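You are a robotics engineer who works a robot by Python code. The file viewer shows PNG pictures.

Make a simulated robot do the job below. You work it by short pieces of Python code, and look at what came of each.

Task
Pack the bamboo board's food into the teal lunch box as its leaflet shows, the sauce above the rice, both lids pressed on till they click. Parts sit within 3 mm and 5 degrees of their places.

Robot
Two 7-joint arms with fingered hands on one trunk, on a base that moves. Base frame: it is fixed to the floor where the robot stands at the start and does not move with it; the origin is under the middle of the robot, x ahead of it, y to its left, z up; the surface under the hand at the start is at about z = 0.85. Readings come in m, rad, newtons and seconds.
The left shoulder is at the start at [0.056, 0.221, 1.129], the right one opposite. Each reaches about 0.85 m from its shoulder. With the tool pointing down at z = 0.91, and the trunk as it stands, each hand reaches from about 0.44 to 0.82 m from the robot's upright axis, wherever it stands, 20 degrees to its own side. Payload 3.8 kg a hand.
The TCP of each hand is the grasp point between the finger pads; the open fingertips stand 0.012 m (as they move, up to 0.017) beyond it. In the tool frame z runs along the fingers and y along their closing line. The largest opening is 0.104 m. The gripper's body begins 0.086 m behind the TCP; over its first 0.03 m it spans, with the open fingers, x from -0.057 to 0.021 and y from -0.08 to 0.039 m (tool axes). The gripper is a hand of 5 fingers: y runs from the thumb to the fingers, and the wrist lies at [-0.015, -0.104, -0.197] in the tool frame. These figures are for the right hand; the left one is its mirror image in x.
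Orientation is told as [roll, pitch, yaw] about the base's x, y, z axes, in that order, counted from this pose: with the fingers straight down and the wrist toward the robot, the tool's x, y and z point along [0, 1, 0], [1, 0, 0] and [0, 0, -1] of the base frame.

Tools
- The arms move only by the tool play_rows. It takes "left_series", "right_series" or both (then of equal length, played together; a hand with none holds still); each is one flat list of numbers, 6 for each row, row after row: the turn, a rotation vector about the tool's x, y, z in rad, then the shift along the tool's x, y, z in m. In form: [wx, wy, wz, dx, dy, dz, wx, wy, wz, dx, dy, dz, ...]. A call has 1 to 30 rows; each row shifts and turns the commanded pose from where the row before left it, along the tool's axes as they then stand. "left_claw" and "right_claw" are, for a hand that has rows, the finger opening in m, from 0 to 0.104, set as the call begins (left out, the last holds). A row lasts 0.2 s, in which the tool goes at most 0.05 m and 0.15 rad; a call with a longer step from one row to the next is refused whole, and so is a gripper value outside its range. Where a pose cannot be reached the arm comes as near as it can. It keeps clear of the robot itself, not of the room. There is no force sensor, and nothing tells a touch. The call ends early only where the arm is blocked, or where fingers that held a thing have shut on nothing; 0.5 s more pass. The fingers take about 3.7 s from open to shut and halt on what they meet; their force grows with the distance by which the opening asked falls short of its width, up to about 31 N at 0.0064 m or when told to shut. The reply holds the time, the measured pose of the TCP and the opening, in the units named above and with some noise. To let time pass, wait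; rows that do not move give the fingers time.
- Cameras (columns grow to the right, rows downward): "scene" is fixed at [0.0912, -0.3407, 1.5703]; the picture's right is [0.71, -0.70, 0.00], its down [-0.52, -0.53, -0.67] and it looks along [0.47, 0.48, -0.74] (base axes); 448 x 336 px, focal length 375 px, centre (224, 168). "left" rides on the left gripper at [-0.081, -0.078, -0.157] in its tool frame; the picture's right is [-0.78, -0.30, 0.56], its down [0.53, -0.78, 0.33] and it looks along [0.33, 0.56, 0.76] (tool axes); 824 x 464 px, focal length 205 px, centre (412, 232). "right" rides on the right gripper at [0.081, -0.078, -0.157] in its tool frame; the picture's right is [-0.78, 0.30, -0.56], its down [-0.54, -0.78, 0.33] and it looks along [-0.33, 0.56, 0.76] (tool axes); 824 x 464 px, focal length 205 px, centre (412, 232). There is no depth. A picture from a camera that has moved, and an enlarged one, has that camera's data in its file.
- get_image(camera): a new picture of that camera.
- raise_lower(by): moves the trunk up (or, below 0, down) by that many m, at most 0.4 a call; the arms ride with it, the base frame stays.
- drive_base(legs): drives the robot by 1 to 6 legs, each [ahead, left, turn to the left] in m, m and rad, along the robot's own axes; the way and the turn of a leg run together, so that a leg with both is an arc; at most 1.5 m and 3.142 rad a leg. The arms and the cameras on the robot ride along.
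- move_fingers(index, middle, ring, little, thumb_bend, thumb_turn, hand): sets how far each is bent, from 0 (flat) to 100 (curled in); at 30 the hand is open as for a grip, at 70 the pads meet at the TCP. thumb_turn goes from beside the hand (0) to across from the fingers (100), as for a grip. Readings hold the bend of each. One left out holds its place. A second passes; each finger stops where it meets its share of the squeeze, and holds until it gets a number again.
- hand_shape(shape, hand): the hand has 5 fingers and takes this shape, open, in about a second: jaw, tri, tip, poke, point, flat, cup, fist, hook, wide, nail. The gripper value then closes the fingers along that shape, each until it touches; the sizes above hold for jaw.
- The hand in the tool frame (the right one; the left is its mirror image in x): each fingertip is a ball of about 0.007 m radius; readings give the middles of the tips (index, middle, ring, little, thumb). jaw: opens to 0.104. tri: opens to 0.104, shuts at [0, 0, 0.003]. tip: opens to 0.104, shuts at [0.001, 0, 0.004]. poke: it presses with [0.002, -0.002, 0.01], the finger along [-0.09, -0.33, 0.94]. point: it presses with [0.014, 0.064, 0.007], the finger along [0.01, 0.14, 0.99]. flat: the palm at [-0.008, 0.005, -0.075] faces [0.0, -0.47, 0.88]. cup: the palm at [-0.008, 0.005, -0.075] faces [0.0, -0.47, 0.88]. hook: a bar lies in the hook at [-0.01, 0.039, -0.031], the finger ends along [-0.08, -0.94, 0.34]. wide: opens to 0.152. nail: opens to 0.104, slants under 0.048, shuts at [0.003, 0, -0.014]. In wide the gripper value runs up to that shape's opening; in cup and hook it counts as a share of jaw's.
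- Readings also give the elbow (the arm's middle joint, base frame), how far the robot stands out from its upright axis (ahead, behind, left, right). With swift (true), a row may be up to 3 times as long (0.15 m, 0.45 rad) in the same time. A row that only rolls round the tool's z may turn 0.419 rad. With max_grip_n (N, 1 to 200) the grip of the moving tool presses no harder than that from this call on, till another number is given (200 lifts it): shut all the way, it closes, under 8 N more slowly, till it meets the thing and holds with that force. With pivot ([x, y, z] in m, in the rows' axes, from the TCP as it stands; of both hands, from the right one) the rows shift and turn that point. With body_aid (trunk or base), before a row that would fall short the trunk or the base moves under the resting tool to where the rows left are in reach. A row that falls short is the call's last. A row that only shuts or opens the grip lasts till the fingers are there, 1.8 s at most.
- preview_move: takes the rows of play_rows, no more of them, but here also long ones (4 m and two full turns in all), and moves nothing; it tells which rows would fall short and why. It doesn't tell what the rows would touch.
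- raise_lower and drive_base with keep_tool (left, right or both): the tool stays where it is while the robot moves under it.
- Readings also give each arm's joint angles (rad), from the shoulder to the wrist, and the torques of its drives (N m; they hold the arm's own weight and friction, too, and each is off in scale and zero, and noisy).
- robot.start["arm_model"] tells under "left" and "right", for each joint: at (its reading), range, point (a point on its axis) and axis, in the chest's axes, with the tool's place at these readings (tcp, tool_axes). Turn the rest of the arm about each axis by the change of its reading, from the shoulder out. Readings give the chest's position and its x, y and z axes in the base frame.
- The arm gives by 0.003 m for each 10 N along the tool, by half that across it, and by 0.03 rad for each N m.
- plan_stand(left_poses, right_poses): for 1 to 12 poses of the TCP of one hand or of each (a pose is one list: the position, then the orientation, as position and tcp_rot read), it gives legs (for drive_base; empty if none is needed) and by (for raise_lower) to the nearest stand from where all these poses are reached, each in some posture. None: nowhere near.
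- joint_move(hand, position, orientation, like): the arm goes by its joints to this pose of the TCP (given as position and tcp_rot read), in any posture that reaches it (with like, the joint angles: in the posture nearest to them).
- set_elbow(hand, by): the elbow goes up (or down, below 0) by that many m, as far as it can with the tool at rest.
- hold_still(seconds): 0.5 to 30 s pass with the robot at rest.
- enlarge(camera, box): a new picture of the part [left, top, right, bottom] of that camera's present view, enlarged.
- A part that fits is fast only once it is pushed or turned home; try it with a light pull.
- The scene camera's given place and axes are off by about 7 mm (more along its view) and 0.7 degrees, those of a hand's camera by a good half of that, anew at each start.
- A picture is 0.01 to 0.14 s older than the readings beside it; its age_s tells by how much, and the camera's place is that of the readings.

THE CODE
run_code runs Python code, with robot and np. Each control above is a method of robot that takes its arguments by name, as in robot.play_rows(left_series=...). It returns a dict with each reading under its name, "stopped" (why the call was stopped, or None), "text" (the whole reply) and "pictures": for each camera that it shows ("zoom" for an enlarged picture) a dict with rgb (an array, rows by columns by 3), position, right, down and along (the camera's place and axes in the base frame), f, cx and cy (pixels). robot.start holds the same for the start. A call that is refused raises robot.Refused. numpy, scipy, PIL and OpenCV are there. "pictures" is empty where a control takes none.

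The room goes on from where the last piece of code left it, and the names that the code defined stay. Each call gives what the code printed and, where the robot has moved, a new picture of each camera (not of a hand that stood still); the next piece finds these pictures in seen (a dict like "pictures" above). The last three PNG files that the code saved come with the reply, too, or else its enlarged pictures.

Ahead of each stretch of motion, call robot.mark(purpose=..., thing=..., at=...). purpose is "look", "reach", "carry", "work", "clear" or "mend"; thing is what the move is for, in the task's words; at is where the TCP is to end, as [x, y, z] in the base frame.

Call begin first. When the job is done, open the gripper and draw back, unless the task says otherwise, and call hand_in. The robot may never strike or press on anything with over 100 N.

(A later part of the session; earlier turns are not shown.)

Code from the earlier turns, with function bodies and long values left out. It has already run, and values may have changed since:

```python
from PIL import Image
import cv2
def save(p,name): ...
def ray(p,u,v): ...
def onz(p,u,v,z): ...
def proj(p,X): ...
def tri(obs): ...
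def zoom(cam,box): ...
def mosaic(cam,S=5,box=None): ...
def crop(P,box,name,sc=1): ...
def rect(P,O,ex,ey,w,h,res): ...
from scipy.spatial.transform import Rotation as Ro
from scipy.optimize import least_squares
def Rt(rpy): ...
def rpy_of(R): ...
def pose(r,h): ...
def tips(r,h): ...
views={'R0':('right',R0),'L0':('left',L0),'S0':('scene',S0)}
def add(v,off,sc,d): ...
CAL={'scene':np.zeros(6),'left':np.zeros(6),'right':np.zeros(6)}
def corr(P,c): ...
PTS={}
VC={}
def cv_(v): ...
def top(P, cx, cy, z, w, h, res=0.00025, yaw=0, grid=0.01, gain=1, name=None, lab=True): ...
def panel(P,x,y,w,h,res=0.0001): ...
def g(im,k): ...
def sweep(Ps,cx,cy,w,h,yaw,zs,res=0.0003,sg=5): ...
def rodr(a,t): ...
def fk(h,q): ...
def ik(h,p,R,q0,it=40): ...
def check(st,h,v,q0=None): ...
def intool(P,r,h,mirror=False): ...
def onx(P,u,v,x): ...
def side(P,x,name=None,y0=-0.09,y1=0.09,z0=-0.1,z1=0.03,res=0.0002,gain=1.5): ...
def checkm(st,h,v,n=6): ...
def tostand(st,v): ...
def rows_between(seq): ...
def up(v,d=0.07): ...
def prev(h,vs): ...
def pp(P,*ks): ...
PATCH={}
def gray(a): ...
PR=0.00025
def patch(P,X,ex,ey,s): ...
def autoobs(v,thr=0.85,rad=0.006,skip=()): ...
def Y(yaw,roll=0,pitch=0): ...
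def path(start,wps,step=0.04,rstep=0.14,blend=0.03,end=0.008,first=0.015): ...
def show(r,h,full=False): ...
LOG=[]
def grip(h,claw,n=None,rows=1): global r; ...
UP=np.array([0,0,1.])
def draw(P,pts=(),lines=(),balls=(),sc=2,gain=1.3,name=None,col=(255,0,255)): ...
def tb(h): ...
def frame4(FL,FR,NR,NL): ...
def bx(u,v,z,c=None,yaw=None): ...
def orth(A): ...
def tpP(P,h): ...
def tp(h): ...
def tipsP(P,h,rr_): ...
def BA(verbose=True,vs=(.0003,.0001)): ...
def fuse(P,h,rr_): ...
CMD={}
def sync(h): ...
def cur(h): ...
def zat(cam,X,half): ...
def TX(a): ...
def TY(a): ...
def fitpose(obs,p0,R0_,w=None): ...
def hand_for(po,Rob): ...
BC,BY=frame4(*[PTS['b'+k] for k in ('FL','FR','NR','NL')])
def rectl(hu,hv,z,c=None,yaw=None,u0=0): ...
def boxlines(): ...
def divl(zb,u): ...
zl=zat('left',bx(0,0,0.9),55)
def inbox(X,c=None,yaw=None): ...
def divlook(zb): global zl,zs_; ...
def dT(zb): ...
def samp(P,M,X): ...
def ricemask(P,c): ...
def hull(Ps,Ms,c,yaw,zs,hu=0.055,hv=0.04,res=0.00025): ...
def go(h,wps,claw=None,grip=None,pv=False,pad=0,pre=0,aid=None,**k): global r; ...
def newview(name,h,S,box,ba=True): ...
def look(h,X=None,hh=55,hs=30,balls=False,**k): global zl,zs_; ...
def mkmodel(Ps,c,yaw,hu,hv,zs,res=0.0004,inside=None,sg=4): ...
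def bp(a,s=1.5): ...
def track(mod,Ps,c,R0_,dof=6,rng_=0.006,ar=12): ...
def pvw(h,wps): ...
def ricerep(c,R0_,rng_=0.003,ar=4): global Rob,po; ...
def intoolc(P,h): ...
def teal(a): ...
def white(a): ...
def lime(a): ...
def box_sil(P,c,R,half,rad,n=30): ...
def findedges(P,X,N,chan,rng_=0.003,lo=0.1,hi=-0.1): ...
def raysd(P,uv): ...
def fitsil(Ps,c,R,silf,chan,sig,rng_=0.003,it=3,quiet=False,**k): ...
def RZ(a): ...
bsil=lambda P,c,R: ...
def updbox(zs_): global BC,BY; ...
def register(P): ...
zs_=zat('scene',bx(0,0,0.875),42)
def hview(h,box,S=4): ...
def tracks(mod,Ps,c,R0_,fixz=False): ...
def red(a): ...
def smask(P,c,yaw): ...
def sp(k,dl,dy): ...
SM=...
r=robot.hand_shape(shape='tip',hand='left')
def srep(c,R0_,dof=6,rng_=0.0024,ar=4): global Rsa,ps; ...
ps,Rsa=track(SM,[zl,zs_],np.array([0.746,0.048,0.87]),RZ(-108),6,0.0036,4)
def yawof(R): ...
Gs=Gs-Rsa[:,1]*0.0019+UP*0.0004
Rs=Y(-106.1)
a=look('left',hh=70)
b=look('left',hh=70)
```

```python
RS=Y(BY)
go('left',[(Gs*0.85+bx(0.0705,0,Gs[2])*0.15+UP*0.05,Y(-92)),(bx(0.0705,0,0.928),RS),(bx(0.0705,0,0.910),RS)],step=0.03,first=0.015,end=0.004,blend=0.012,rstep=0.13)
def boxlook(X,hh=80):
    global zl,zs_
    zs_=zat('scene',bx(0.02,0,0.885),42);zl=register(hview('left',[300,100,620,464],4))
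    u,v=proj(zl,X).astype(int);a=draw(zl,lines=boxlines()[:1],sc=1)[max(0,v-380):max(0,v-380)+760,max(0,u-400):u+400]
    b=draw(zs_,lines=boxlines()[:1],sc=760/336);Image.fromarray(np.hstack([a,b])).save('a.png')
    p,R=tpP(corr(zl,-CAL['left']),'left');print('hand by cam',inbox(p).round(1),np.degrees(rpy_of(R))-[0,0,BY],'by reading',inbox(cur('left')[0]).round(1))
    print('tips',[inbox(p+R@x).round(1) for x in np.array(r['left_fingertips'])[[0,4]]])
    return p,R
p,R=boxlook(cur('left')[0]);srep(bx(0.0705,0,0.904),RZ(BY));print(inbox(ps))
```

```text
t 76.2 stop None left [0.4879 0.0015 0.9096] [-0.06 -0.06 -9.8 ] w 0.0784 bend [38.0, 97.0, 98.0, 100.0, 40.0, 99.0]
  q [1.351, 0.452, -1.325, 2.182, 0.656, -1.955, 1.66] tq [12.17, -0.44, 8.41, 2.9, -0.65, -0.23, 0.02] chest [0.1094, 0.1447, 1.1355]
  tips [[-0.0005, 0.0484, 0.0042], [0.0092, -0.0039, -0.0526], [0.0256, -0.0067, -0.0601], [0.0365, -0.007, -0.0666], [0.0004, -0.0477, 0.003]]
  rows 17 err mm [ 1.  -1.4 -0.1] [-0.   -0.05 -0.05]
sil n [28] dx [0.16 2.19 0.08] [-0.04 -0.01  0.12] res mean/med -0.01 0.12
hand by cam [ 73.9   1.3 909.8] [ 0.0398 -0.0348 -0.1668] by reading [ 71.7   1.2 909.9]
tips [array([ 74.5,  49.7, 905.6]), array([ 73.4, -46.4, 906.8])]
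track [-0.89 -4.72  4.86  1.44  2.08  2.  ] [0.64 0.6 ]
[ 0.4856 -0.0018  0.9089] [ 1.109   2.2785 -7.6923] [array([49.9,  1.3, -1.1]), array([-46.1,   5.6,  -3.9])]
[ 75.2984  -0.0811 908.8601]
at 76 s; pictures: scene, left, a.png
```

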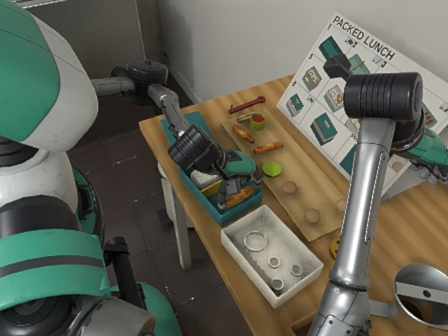

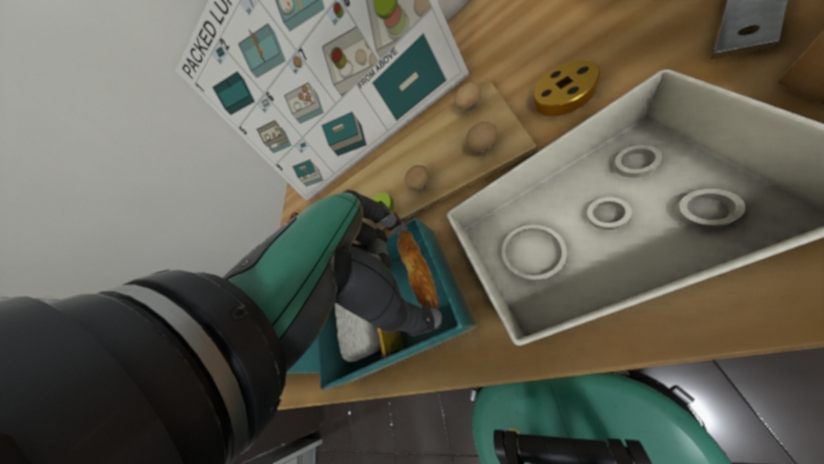

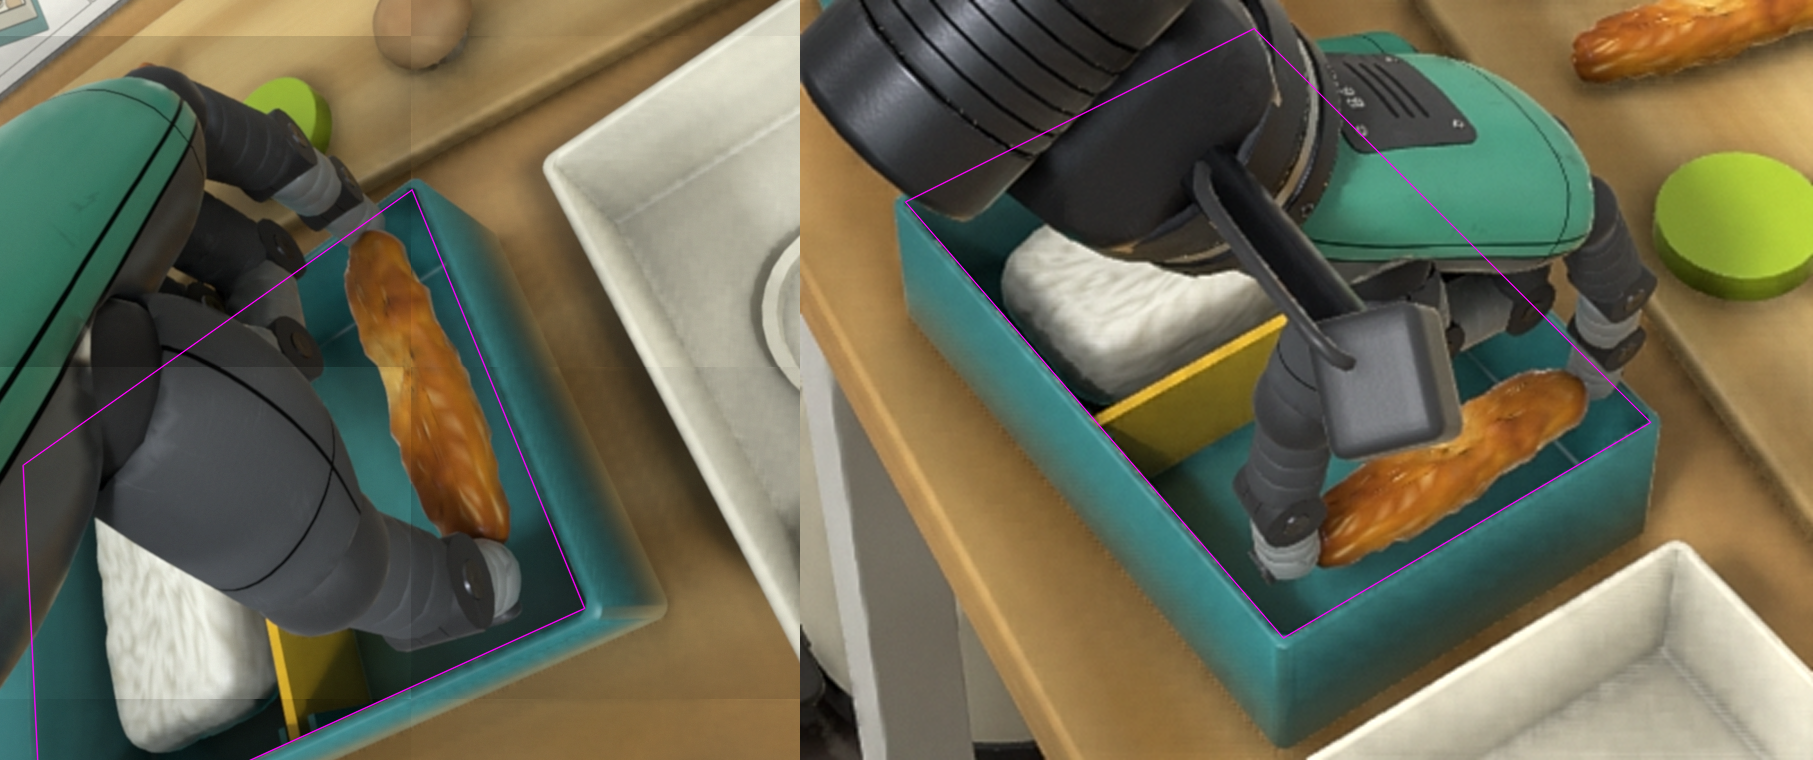

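```python
L7=newview('L7','left',4,[170,0,720,420])
p,R=tpP(corr(views['L7'][1],VC['L7']),'left');print('hand',inbox(p))
a=draw(L7,lines=boxlines()[:1]+[[PTS['t'+k] for k in ('FL','FR','NR','NL','FL')]],sc=2)[1550:3150,2500:4300];Image.fromarray(a).save('a.png')
z=zat('scene',bx(0.06,0,0.895),28);draw(z,lines=boxlines()[:1],balls=tb('left'),sc=3,name='b.png')
```

```text
L7 [('p00', 0.7), ('p01', 0.7), ('p02', 0.7), ('p03', 0.8), ('p04', 0.7), ('p05', 0.7), ('p06', 0.7), ('p07', 0.8), ('p10', 0.7), ('p11', 0.8), ('p12', 0.8), ('y1', 0.3), ('y2', 0.3), ('y3', 0.2), ('y4', 0.2), ('crank', 1.6), ('st2', 0.6)]
scene [ 0.0046  0.0129  0.0053 -0.0031  0.0015  0.007 ] [0.0013 0.0014 0.0011 0.0013 0.0012 0.0009]
left [-0.0034  0.0077 -0.0008 -0.0013  0.0015 -0.0024] [0.0009 0.0007 0.0009 0.0004 0.0004 0.0006]
right [ 0.0049 -0.0024  0.0039 -0.0019  0.     -0.0054] [0.0013 0.0012 0.0011 0.0006 0.0006 0.0007]
pt sd [0.0005 0.0005 0.0009] cost 63.249347724515104
[-0.5551  0.1928 -0.2049  0.2572 -0.1076  0.2094]
hand [ 71.847    1.2587 909.6287]
at 76 s; pictures: a.png, b.png
```

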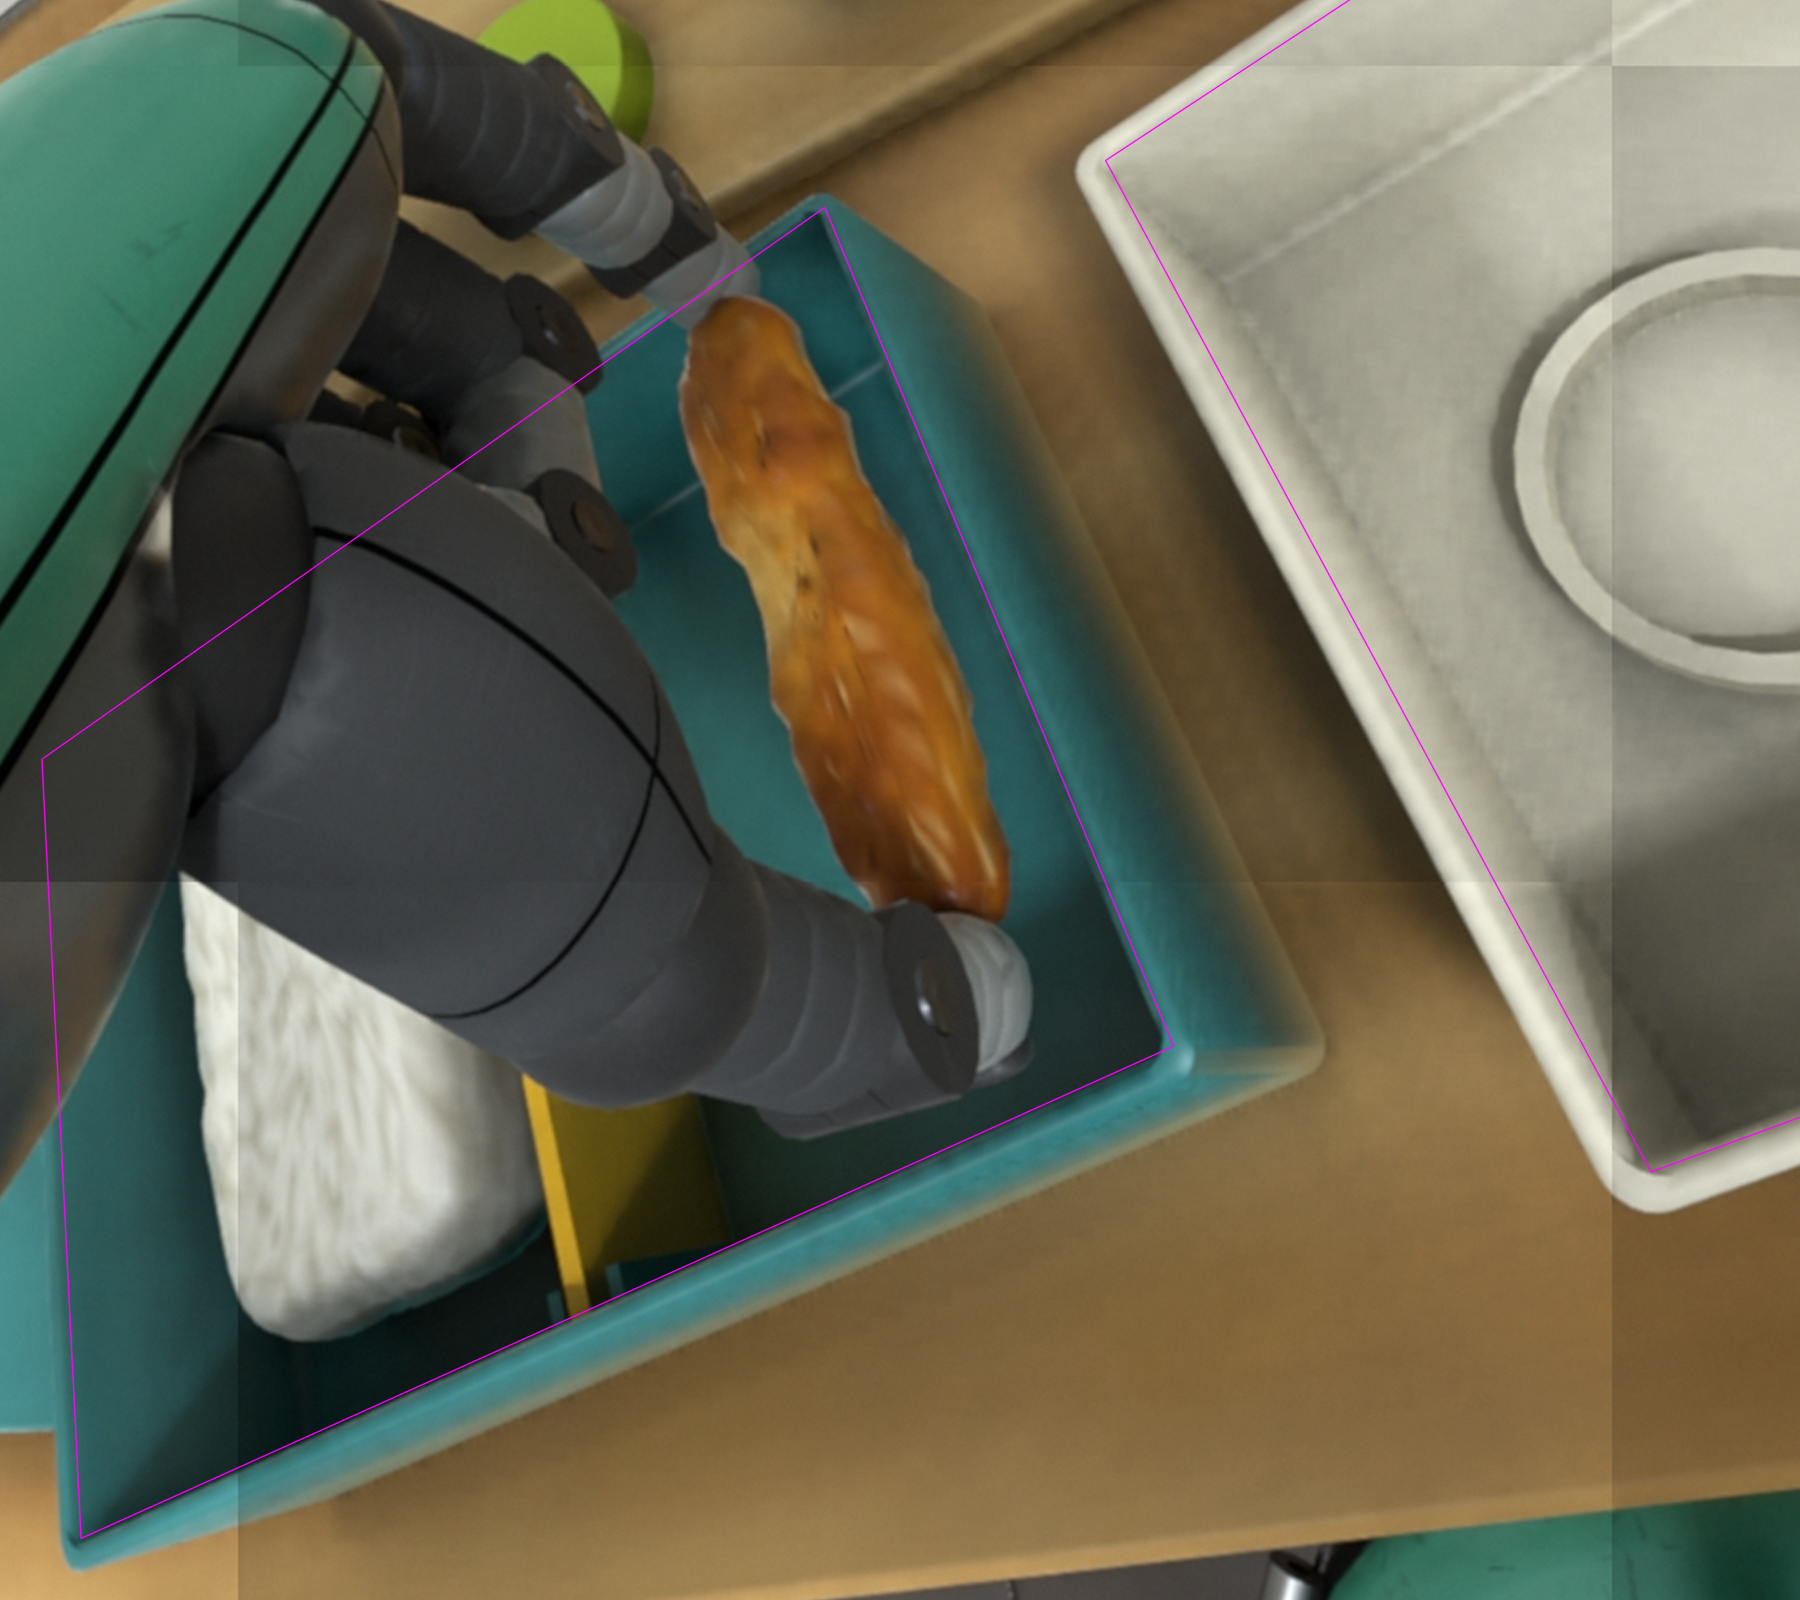

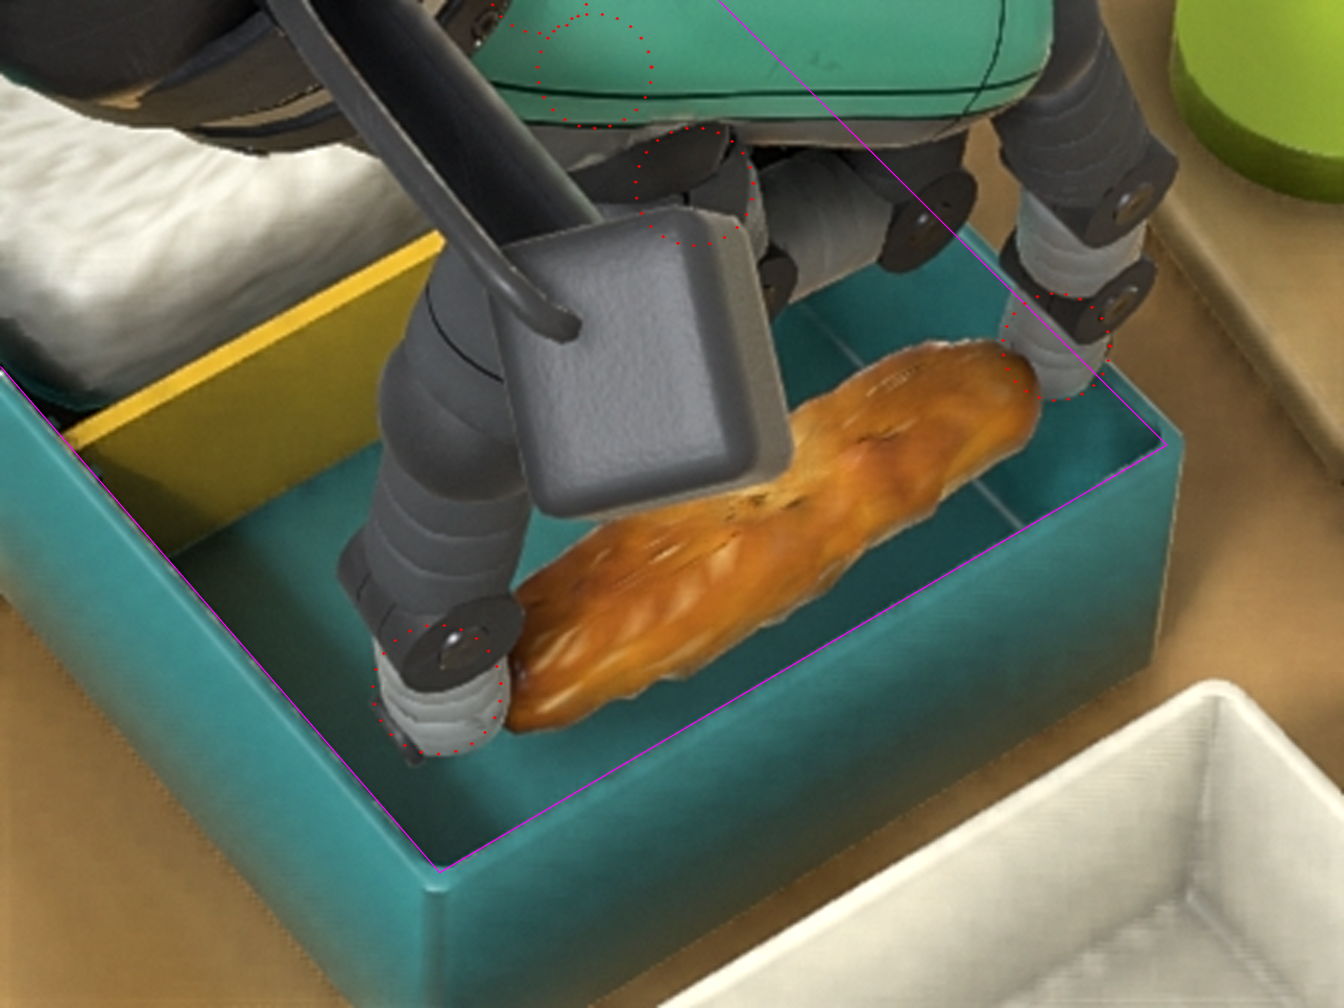

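```python
go('left',[(bx(0.0703,-0.0011,0.903),RS),(bx(0.0703,-0.0011,0.8698),RS)],step=0.009,first=0.004,end=0.003,blend=0.002)
def landm(P,quiet=False):
    # register a hand-camera picture to the fixed landmarks
    H,W=P['rgb'].shape[:2];Xs=[];uvs=[]
    for nm,(T,ex,ey,s) in PATCH.items():
        X=PTS[nm]
        if nm in SKIP or (X-P['position'])@P['along']<0.05: continue
        uv=proj(P,[X+ex*a*s+ey*b*s for a in(-1,1) for b in (-1,1)])
        if uv.min()<5 or uv[:,0].max()>W-5 or uv[:,1].max()>H-5: continue
        M=cv2.matchTemplate(gray(patch(P,X,ex,ey,s+0.005)),T[6:-6,6:-6],cv2.TM_CCOEFF_NORMED)
        _,mx,_,(a,b)=cv2.minMaxLoc(M);n=M.shape[0]//2
        if mx<0.85 or min(a,b)<1 or max(a,b)>2*n-1: continue
        da=0.5*(M[b,a-1]-M[b,a+1])/(M[b,a-1]-2*mx+M[b,a+1]);db=0.5*(M[b-1,a]-M[b+1,a])/(M[b-1,a]-2*mx+M[b+1,a])
        Xs.append(X);uvs.append(proj(P,X+ex*(a+da-n)*PR+ey*(b+db-n)*PR))
    if not Xs: print('no landmarks');return P
    s=least_squares(lambda x:np.r_[(proj(corr(P,x),Xs)-uvs).ravel()/0.6,x/np.array([.001]*3+[.0004]*3)],np.zeros(6),x_scale=0.001,loss='soft_l1',f_scale=2)
    if not quiet: print('landmarks',len(Xs),(s.x*1000).round(2))
    return corr(P,s.x)
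SKIP={'crank'}
def hlook(h,X,lines=None,box=[100,0,700,440],hs=36,w=800,name='a.png'):
    global zl,zs_,HPOSE
    lines=boxlines()[:1] if lines is None else lines
    zs_=zat('scene',X,hs);zl=landm(hview(h,box,4))
    u,v=proj(zl,X).astype(int);v0=int(np.clip(v-380,0,1856-760));a=draw(zl,lines=lines,sc=1)[v0:v0+760,max(0,u-w//2):u+w//2]
    b=draw(zs_,lines=lines,sc=760/336);Image.fromarray(np.hstack([a,b])).save(name)
    HPOSE=p,R=tpP(corr(zl,-CAL[h]),h);print('hand',inbox(p).round(1),(np.degrees(rpy_of(R))-[0,0,BY]).round(2),p)
    return p,R
p,R=hlook('left',bx(0.05,0,0.875))
ps,Rsa=track(SM,[zl,zs_],bx(0.071,0,0.863),RZ(BY),3,0.0024,4);print(inbox(ps),yawof(Rsa)-BY)
```

```text
t 78.1 stop None left [0.486  0.002  0.8706] [-0.06  0.   -9.8 ] w 0.0783 bend [39.0, 97.0, 98.0, 100.0, 41.0, 99.0]
  q [1.342, 0.478, -1.442, 2.168, 0.609, -1.861, 1.717] tq [10.68, -0.62, 7.43, 3.61, -0.31, -0.28, 0.04] chest [0.1089, 0.1462, 1.1362]
  tips [[0.0007, 0.0462, 0.0044], [0.0092, -0.0039, -0.0526], [0.0256, -0.0067, -0.0601], [0.0365, -0.007, -0.0666], [0.0002, -0.046, 0.0022]]
  rows 7 err mm [ 1.1 -0.7  0.5] [-0.05  0.07 -0.06]
landmarks 15 [-0.1  -0.32  0.27  0.43  0.13 -0.46]
hand [ 71.2  -0.4 870.4] [-0.03  0.06 -0.06] [0.486  0.0023 0.8704]
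track [1.96 0.99 0.   0.   0.   0.64] [0.35 0.14]
[ 69.6989   1.7615 863.    ] 0.6404340139168703
at 78 s; pictures: scene, left, a.png
```

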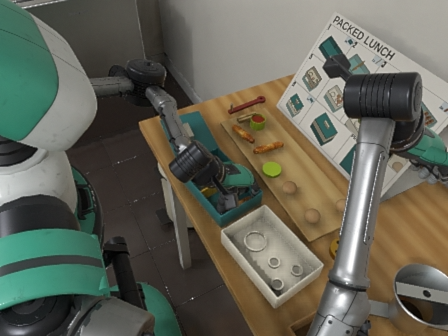

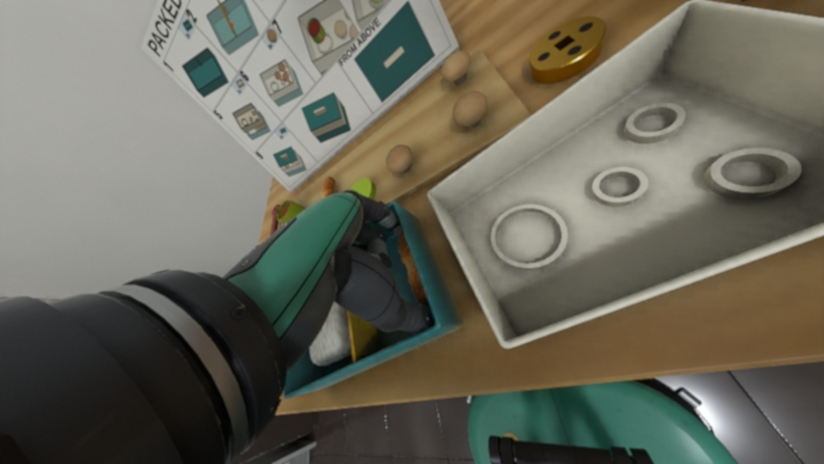

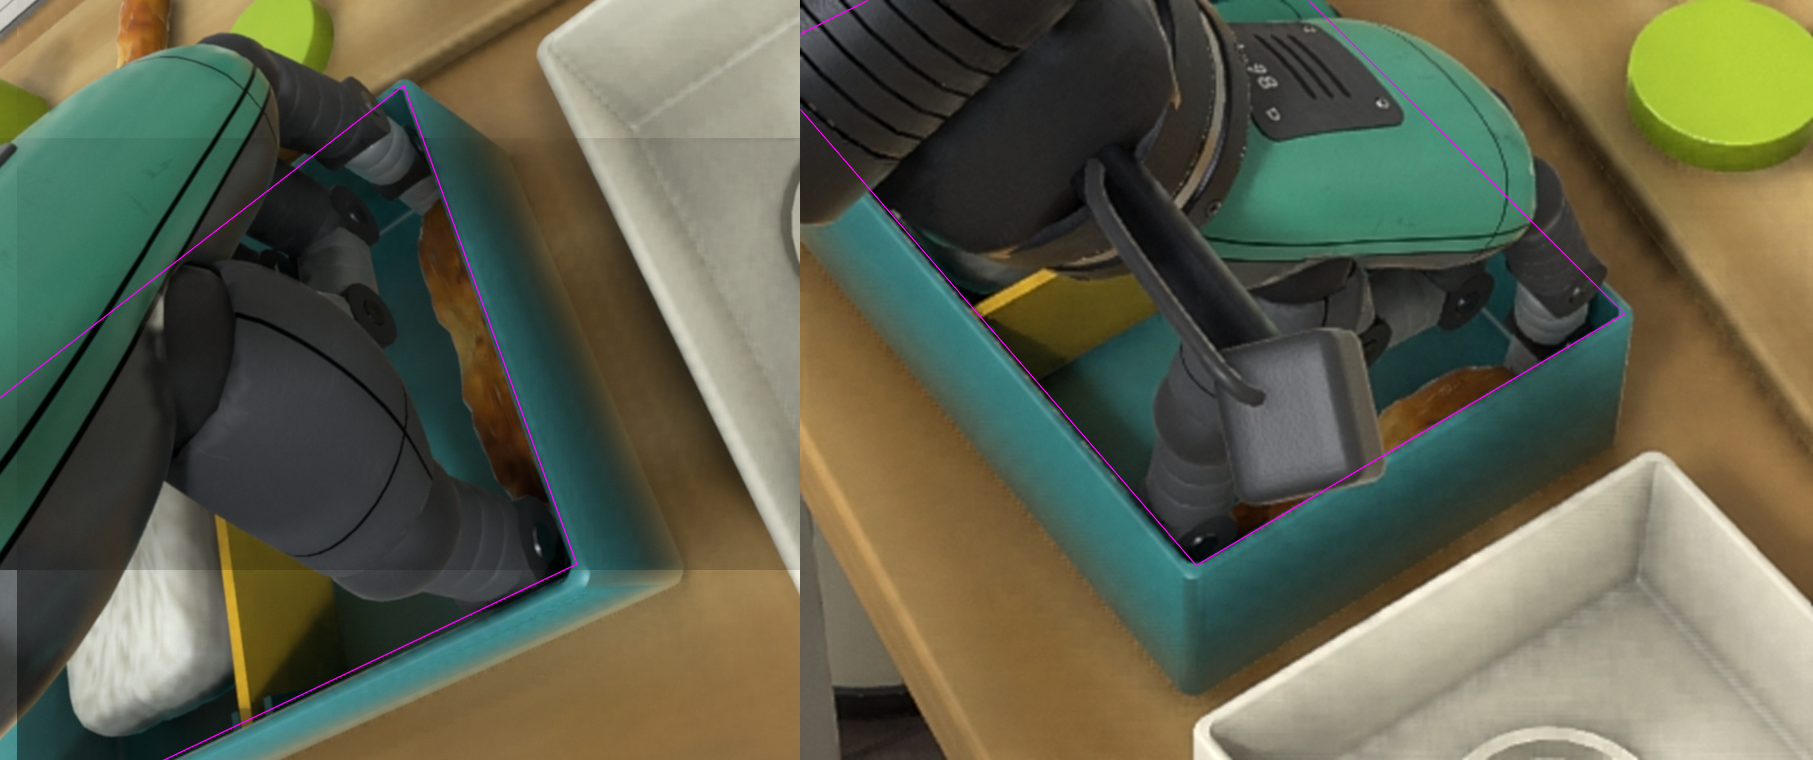

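```python
def vrows(h,dzs,claw=None,n=None):
    global r
    p,R=CMD[h];seq=[(p,R)]+[(p+UP*d,R) for d in np.cumsum(dzs)]
    a={h+'_series':rows_between(seq)}
    if claw is not None: a[h+'_claw']=claw
    if n: a['max_grip_n']=n
    r=robot.play_rows(**a);LOG.append({k:v for k,v in r.items() if k!='pictures'});show(r,h);CMD[h]=seq[-1]
    if r['stopped']: sync(h)
robot.mark(purpose='clear',thing='sausage',at=list(bx(0.071,0,0.915)))
vrows('left',[-0.0012,0.002,0.006,0.008],claw=0.0835)
p,R=hlook('left',bx(0.05,0,0.875))
```

```text
t 79.3 stop None left [0.4848 0.0032 0.8843] [-0.06  0.   -9.8 ] w 0.0824 bend [38.0, 97.0, 98.0, 100.0, 38.0, 99.0]
  q [1.358, 0.475, -1.412, 2.178, 0.635, -1.888, 1.709] tq [13.22, -1.15, 9.4, 3.01, -0.83, -0.3, 0.05] chest [0.1091, 0.1461, 1.1362]
  tips [[-0.0002, 0.0487, 0.0038], [0.0092, -0.0039, -0.0526], [0.0233, -0.0069, -0.0609], [0.0361, -0.0065, -0.0669], [0.0013, -0.047, 0.0028]]
landmarks 15 [-0.12  0.95  0.22  0.53 -0.15 -0.17]
hand [ 71.1  -0.7 884.1] [ 0.01  0.05 -0.05] [0.4857 0.0024 0.8841]
at 79 s; pictures: scene, left, a.png
```

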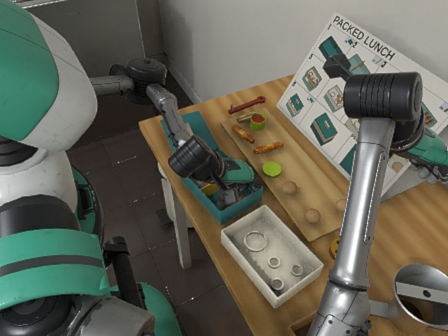

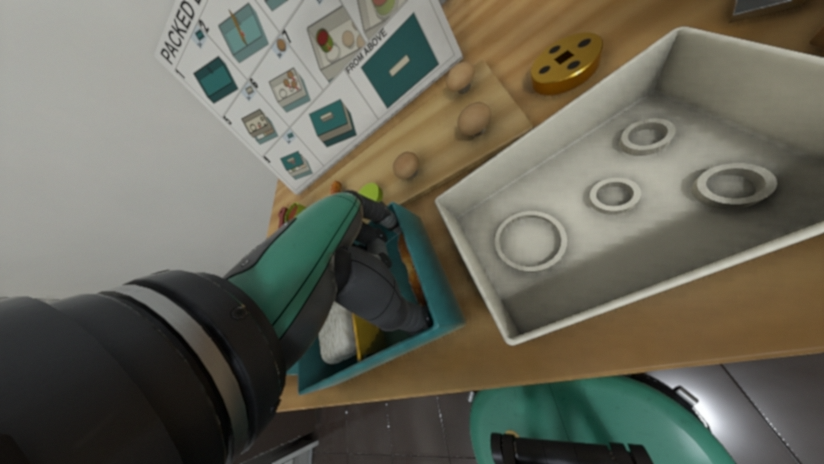

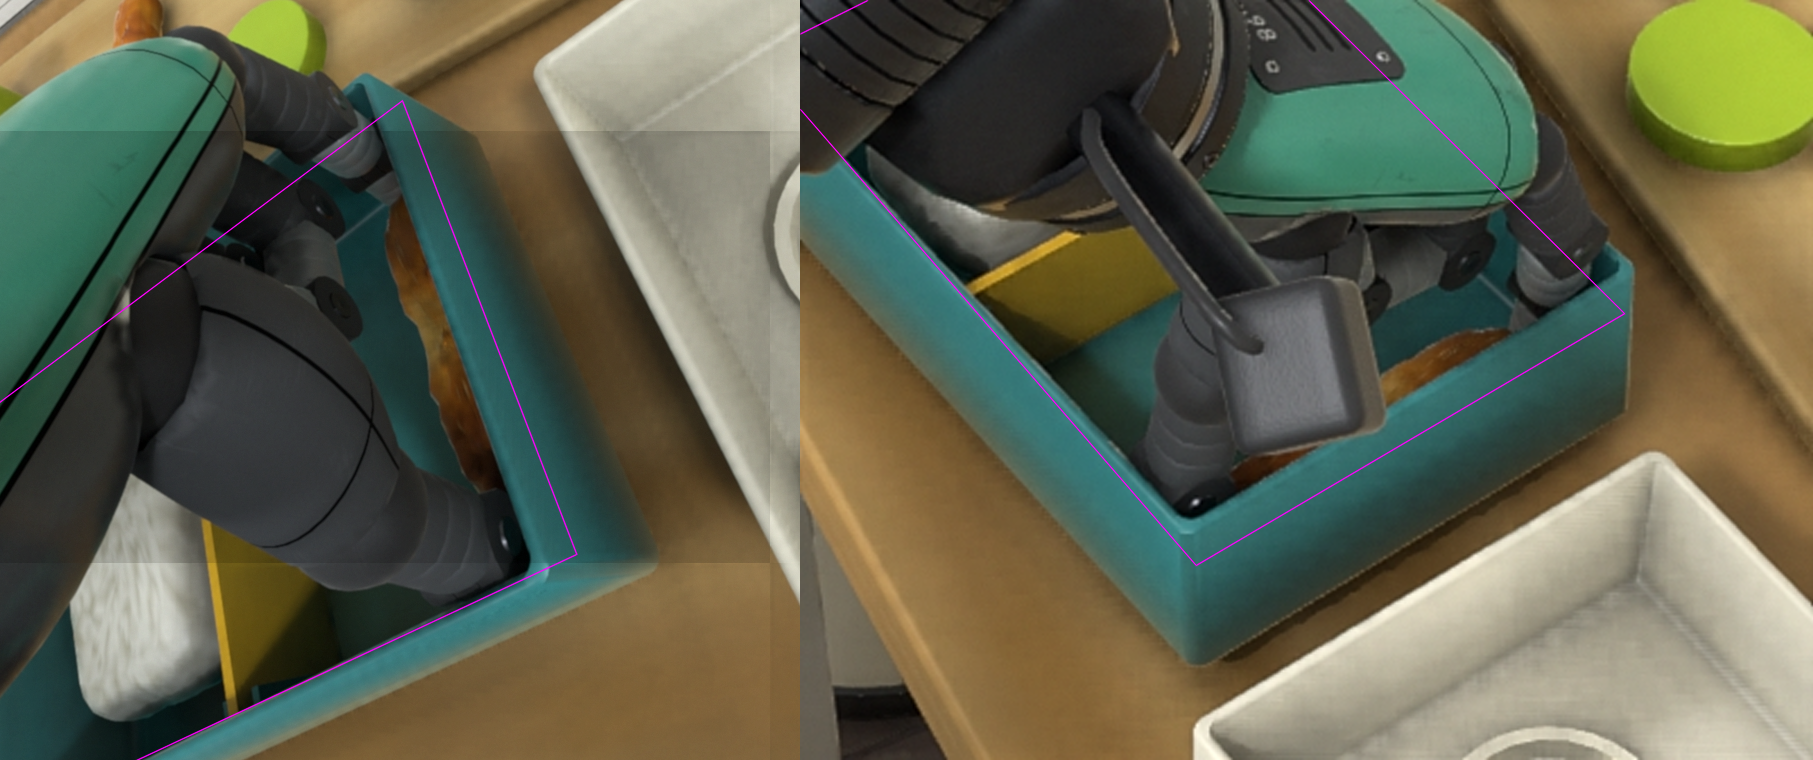

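```python
robot.mark(purpose='mend',thing='lunch box',at=list(bx(0.071,0,0.8695)))
vrows('left',[-0.005,-0.005,-0.0035,-0.0018],n=6)
r=robot.move_fingers(hand='left',index=38.9,thumb_bend=38.9,middle=79);show(r,'left')
p,R=hlook('left',bx(0.05,0,0.875))
```

```text
t 80.6 stop None left [0.485  0.0014 0.8709] [-0.06  0.   -9.8 ] w 0.0836 bend [38.0, 97.0, 98.0, 100.0, 37.0, 99.0]
  q [1.335, 0.473, -1.435, 2.164, 0.602, -1.866, 1.714] tq [11.05, -0.81, 7.03, 2.89, -0.52, -0.23, -0.03] chest [0.1087, 0.1462, 1.1363]
  tips [[0.0008, 0.0482, 0.004], [0.0092, -0.0039, -0.0526], [0.0233, -0.0069, -0.0609], [0.0361, -0.0065, -0.0669], [0.0015, -0.0482, 0.0037]]
t 81.6 stop None left [0.4833 0.0008 0.8691] [-0.06  0.11 -9.68] w 0.0809 bend [38.0, 94.0, 98.0, 100.0, 37.0, 99.0]
  q [1.333, 0.475, -1.436, 2.164, 0.602, -1.864, 1.714] tq [11.13, 0.31, 7.66, 3.41, -0.59, -0.18, 0.02] chest [0.1088, 0.1462, 1.1362]
  tips [[0.0, 0.0484, 0.0043], [0.0085, -0.0053, -0.0483], [0.0233, -0.0069, -0.0609], [0.0361, -0.0065, -0.0669], [0.0009, -0.0476, 0.0038]]
landmarks 14 [ 0.65 -0.7   0.98 -0.33 -0.97  0.59]
hand [ 72.7  -1.  868.9] [-0.    0.07 -0.02] [0.4851 0.0008 0.8689]
at 82 s; pictures: scene, left, a.png
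```

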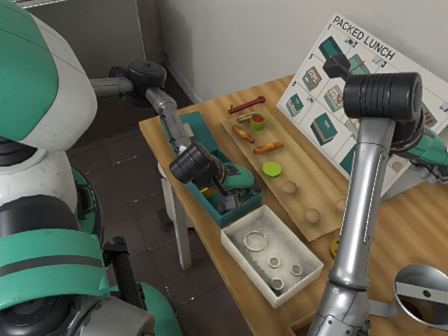

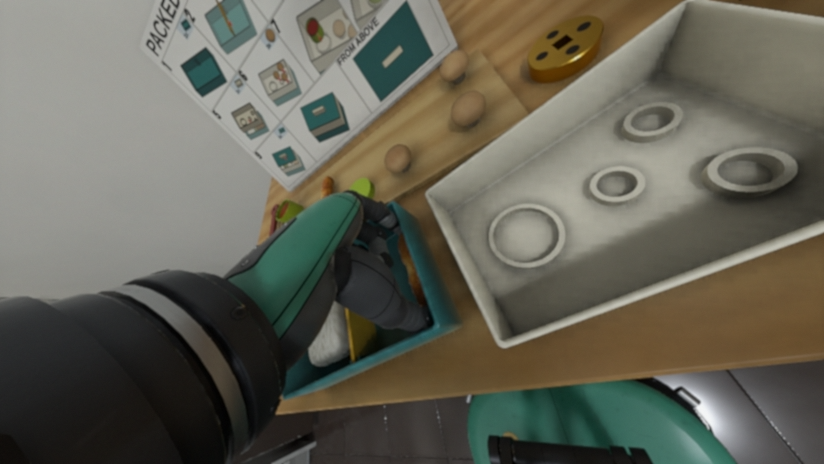

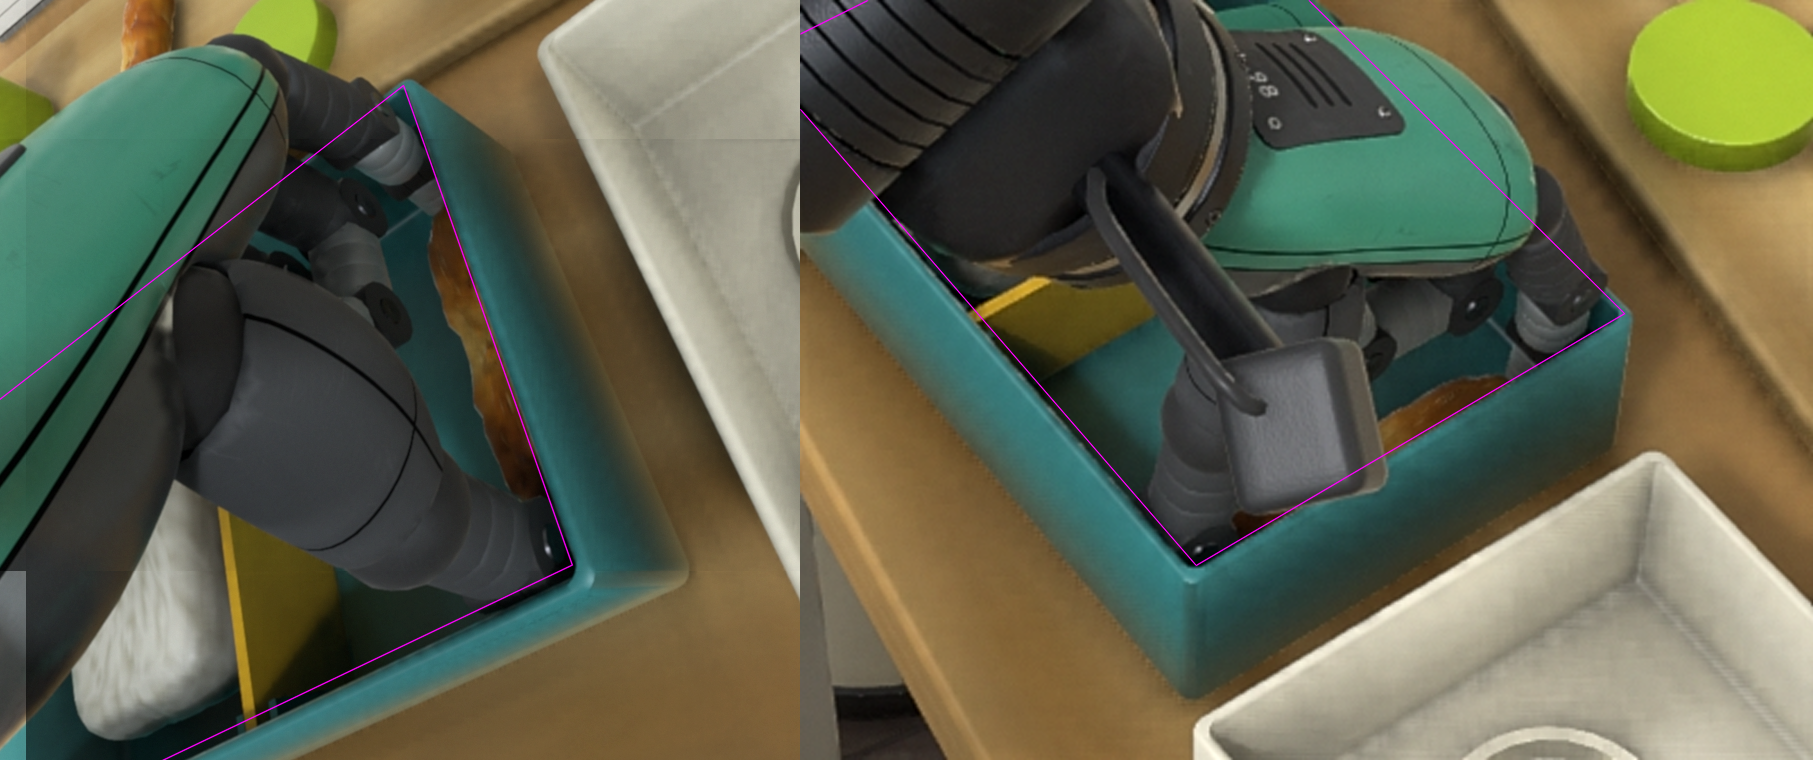

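```python
robot.mark(purpose='clear',thing='sausage',at=list(bx(0.071,0,0.915)))
r=robot.move_fingers(hand='left',middle=77);show(r,'left')
p,R=hlook('left',bx(0.05,0,0.875))
```

```text
t 82.5 stop None left [0.4834 0.0008 0.8691] [-0.06  0.11 -9.68] w 0.0809 bend [38.0, 92.0, 98.0, 100.0, 37.0, 99.0]
  q [1.333, 0.475, -1.436, 2.164, 0.602, -1.864, 1.714] tq [11.58, -0.37, 7.52, 3.15, -0.62, -0.3, 0.0] chest [0.1087, 0.1461, 1.1362]
  tips [[0.0, 0.0484, 0.0043], [0.0092, -0.0044, -0.0448], [0.0233, -0.0069, -0.0609], [0.0361, -0.0065, -0.0669], [0.0009, -0.0476, 0.0038]]
landmarks 15 [ 0.63 -0.68  1.13 -0.33 -0.93  0.6 ]
hand [ 72.7  -1.  868.9] [ 0.    0.07 -0.03] [0.4852 0.0009 0.8689]
at 83 s; pictures: scene, a.png
```

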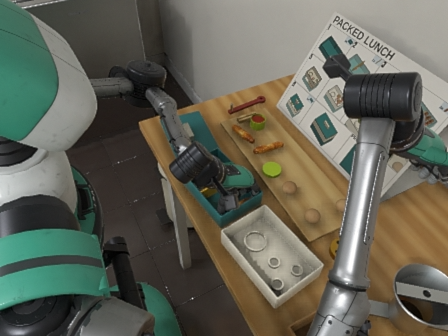

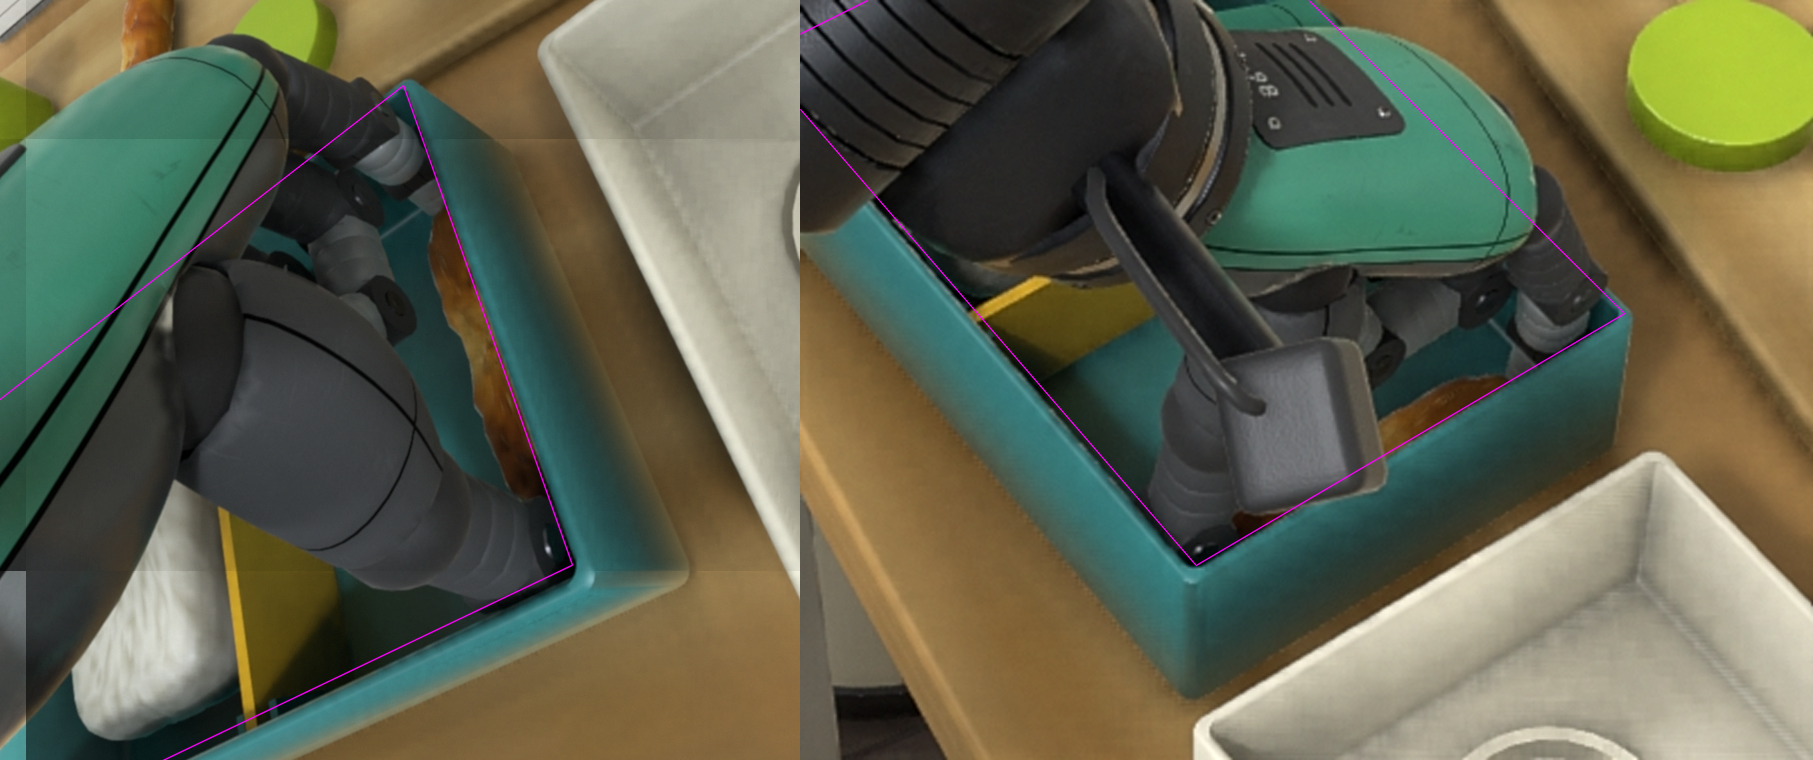

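```python
r=robot.play_rows(left_series=[0.]*6,max_grip_n=9);show(r,'left')
r=robot.move_fingers(hand='left',middle=77);show(r,'left')
```

```text
t 82.8 stop None left [0.4834 0.0008 0.8691] [-0.06  0.11 -9.68] w 0.0809 bend [39.0, 91.0, 98.0, 100.0, 37.0, 99.0]
  q [1.333, 0.475, -1.436, 2.164, 0.602, -1.864, 1.714] tq [11.96, -0.03, 7.44, 3.45, -0.62, -0.29, 0.1] chest [0.1087, 0.1461, 1.1362]
  tips [[0.0, 0.0484, 0.0043], [0.009, -0.0038, -0.0436], [0.0233, -0.0069, -0.0609], [0.0361, -0.0065, -0.0669], [0.0009, -0.0476, 0.0038]]
t 83.7 stop None left [0.4833 0.0008 0.8691] [-0.06  0.11 -9.85] w 0.0809 bend [38.0, 89.0, 98.0, 100.0, 37.0, 99.0]
  q [1.333, 0.475, -1.436, 2.164, 0.602, -1.864, 1.714] tq [11.42, -0.23, 7.71, 3.03, -0.63, -0.31, 0.06] chest [0.1087, 0.1462, 1.1362]
  tips [[0.0, 0.0484, 0.0043], [0.0091, -0.0062, -0.0395], [0.0233, -0.0069, -0.0609], [0.0361, -0.0065, -0.0669], [0.0009, -0.0476, 0.0038]]
at 84 s; pictures: scene
```

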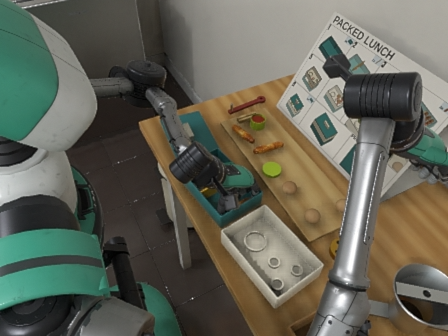

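```python
r=robot.hold_still(seconds=4.5);show(r,'left')
p,R=hlook('left',bx(0.05,0,0.875))
```

```text
t 88.2 stop None left [0.4834 0.0008 0.8691] [ 0.    0.11 -9.68] w 0.0809 bend [38.0, 89.0, 98.0, 100.0, 37.0, 99.0]
  q [1.333, 0.475, -1.436, 2.164, 0.602, -1.864, 1.714] tq [11.48, -0.38, 7.46, 2.73, -0.54, -0.27, -0.01] chest [0.1087, 0.1461, 1.1362]
  tips [[0.0, 0.0484, 0.0043], [0.0091, -0.0062, -0.0395], [0.0233, -0.0069, -0.0609], [0.0361, -0.0065, -0.0669], [0.0009, -0.0476, 0.0038]]
landmarks 15 [ 0.56 -0.44  0.86 -0.34 -0.98  0.56]
hand [ 72.7  -1.  868.9] [ 0.01  0.07 -0.02] [0.4851 0.0008 0.8689]
at 88 s; pictures: scene, a.png
```

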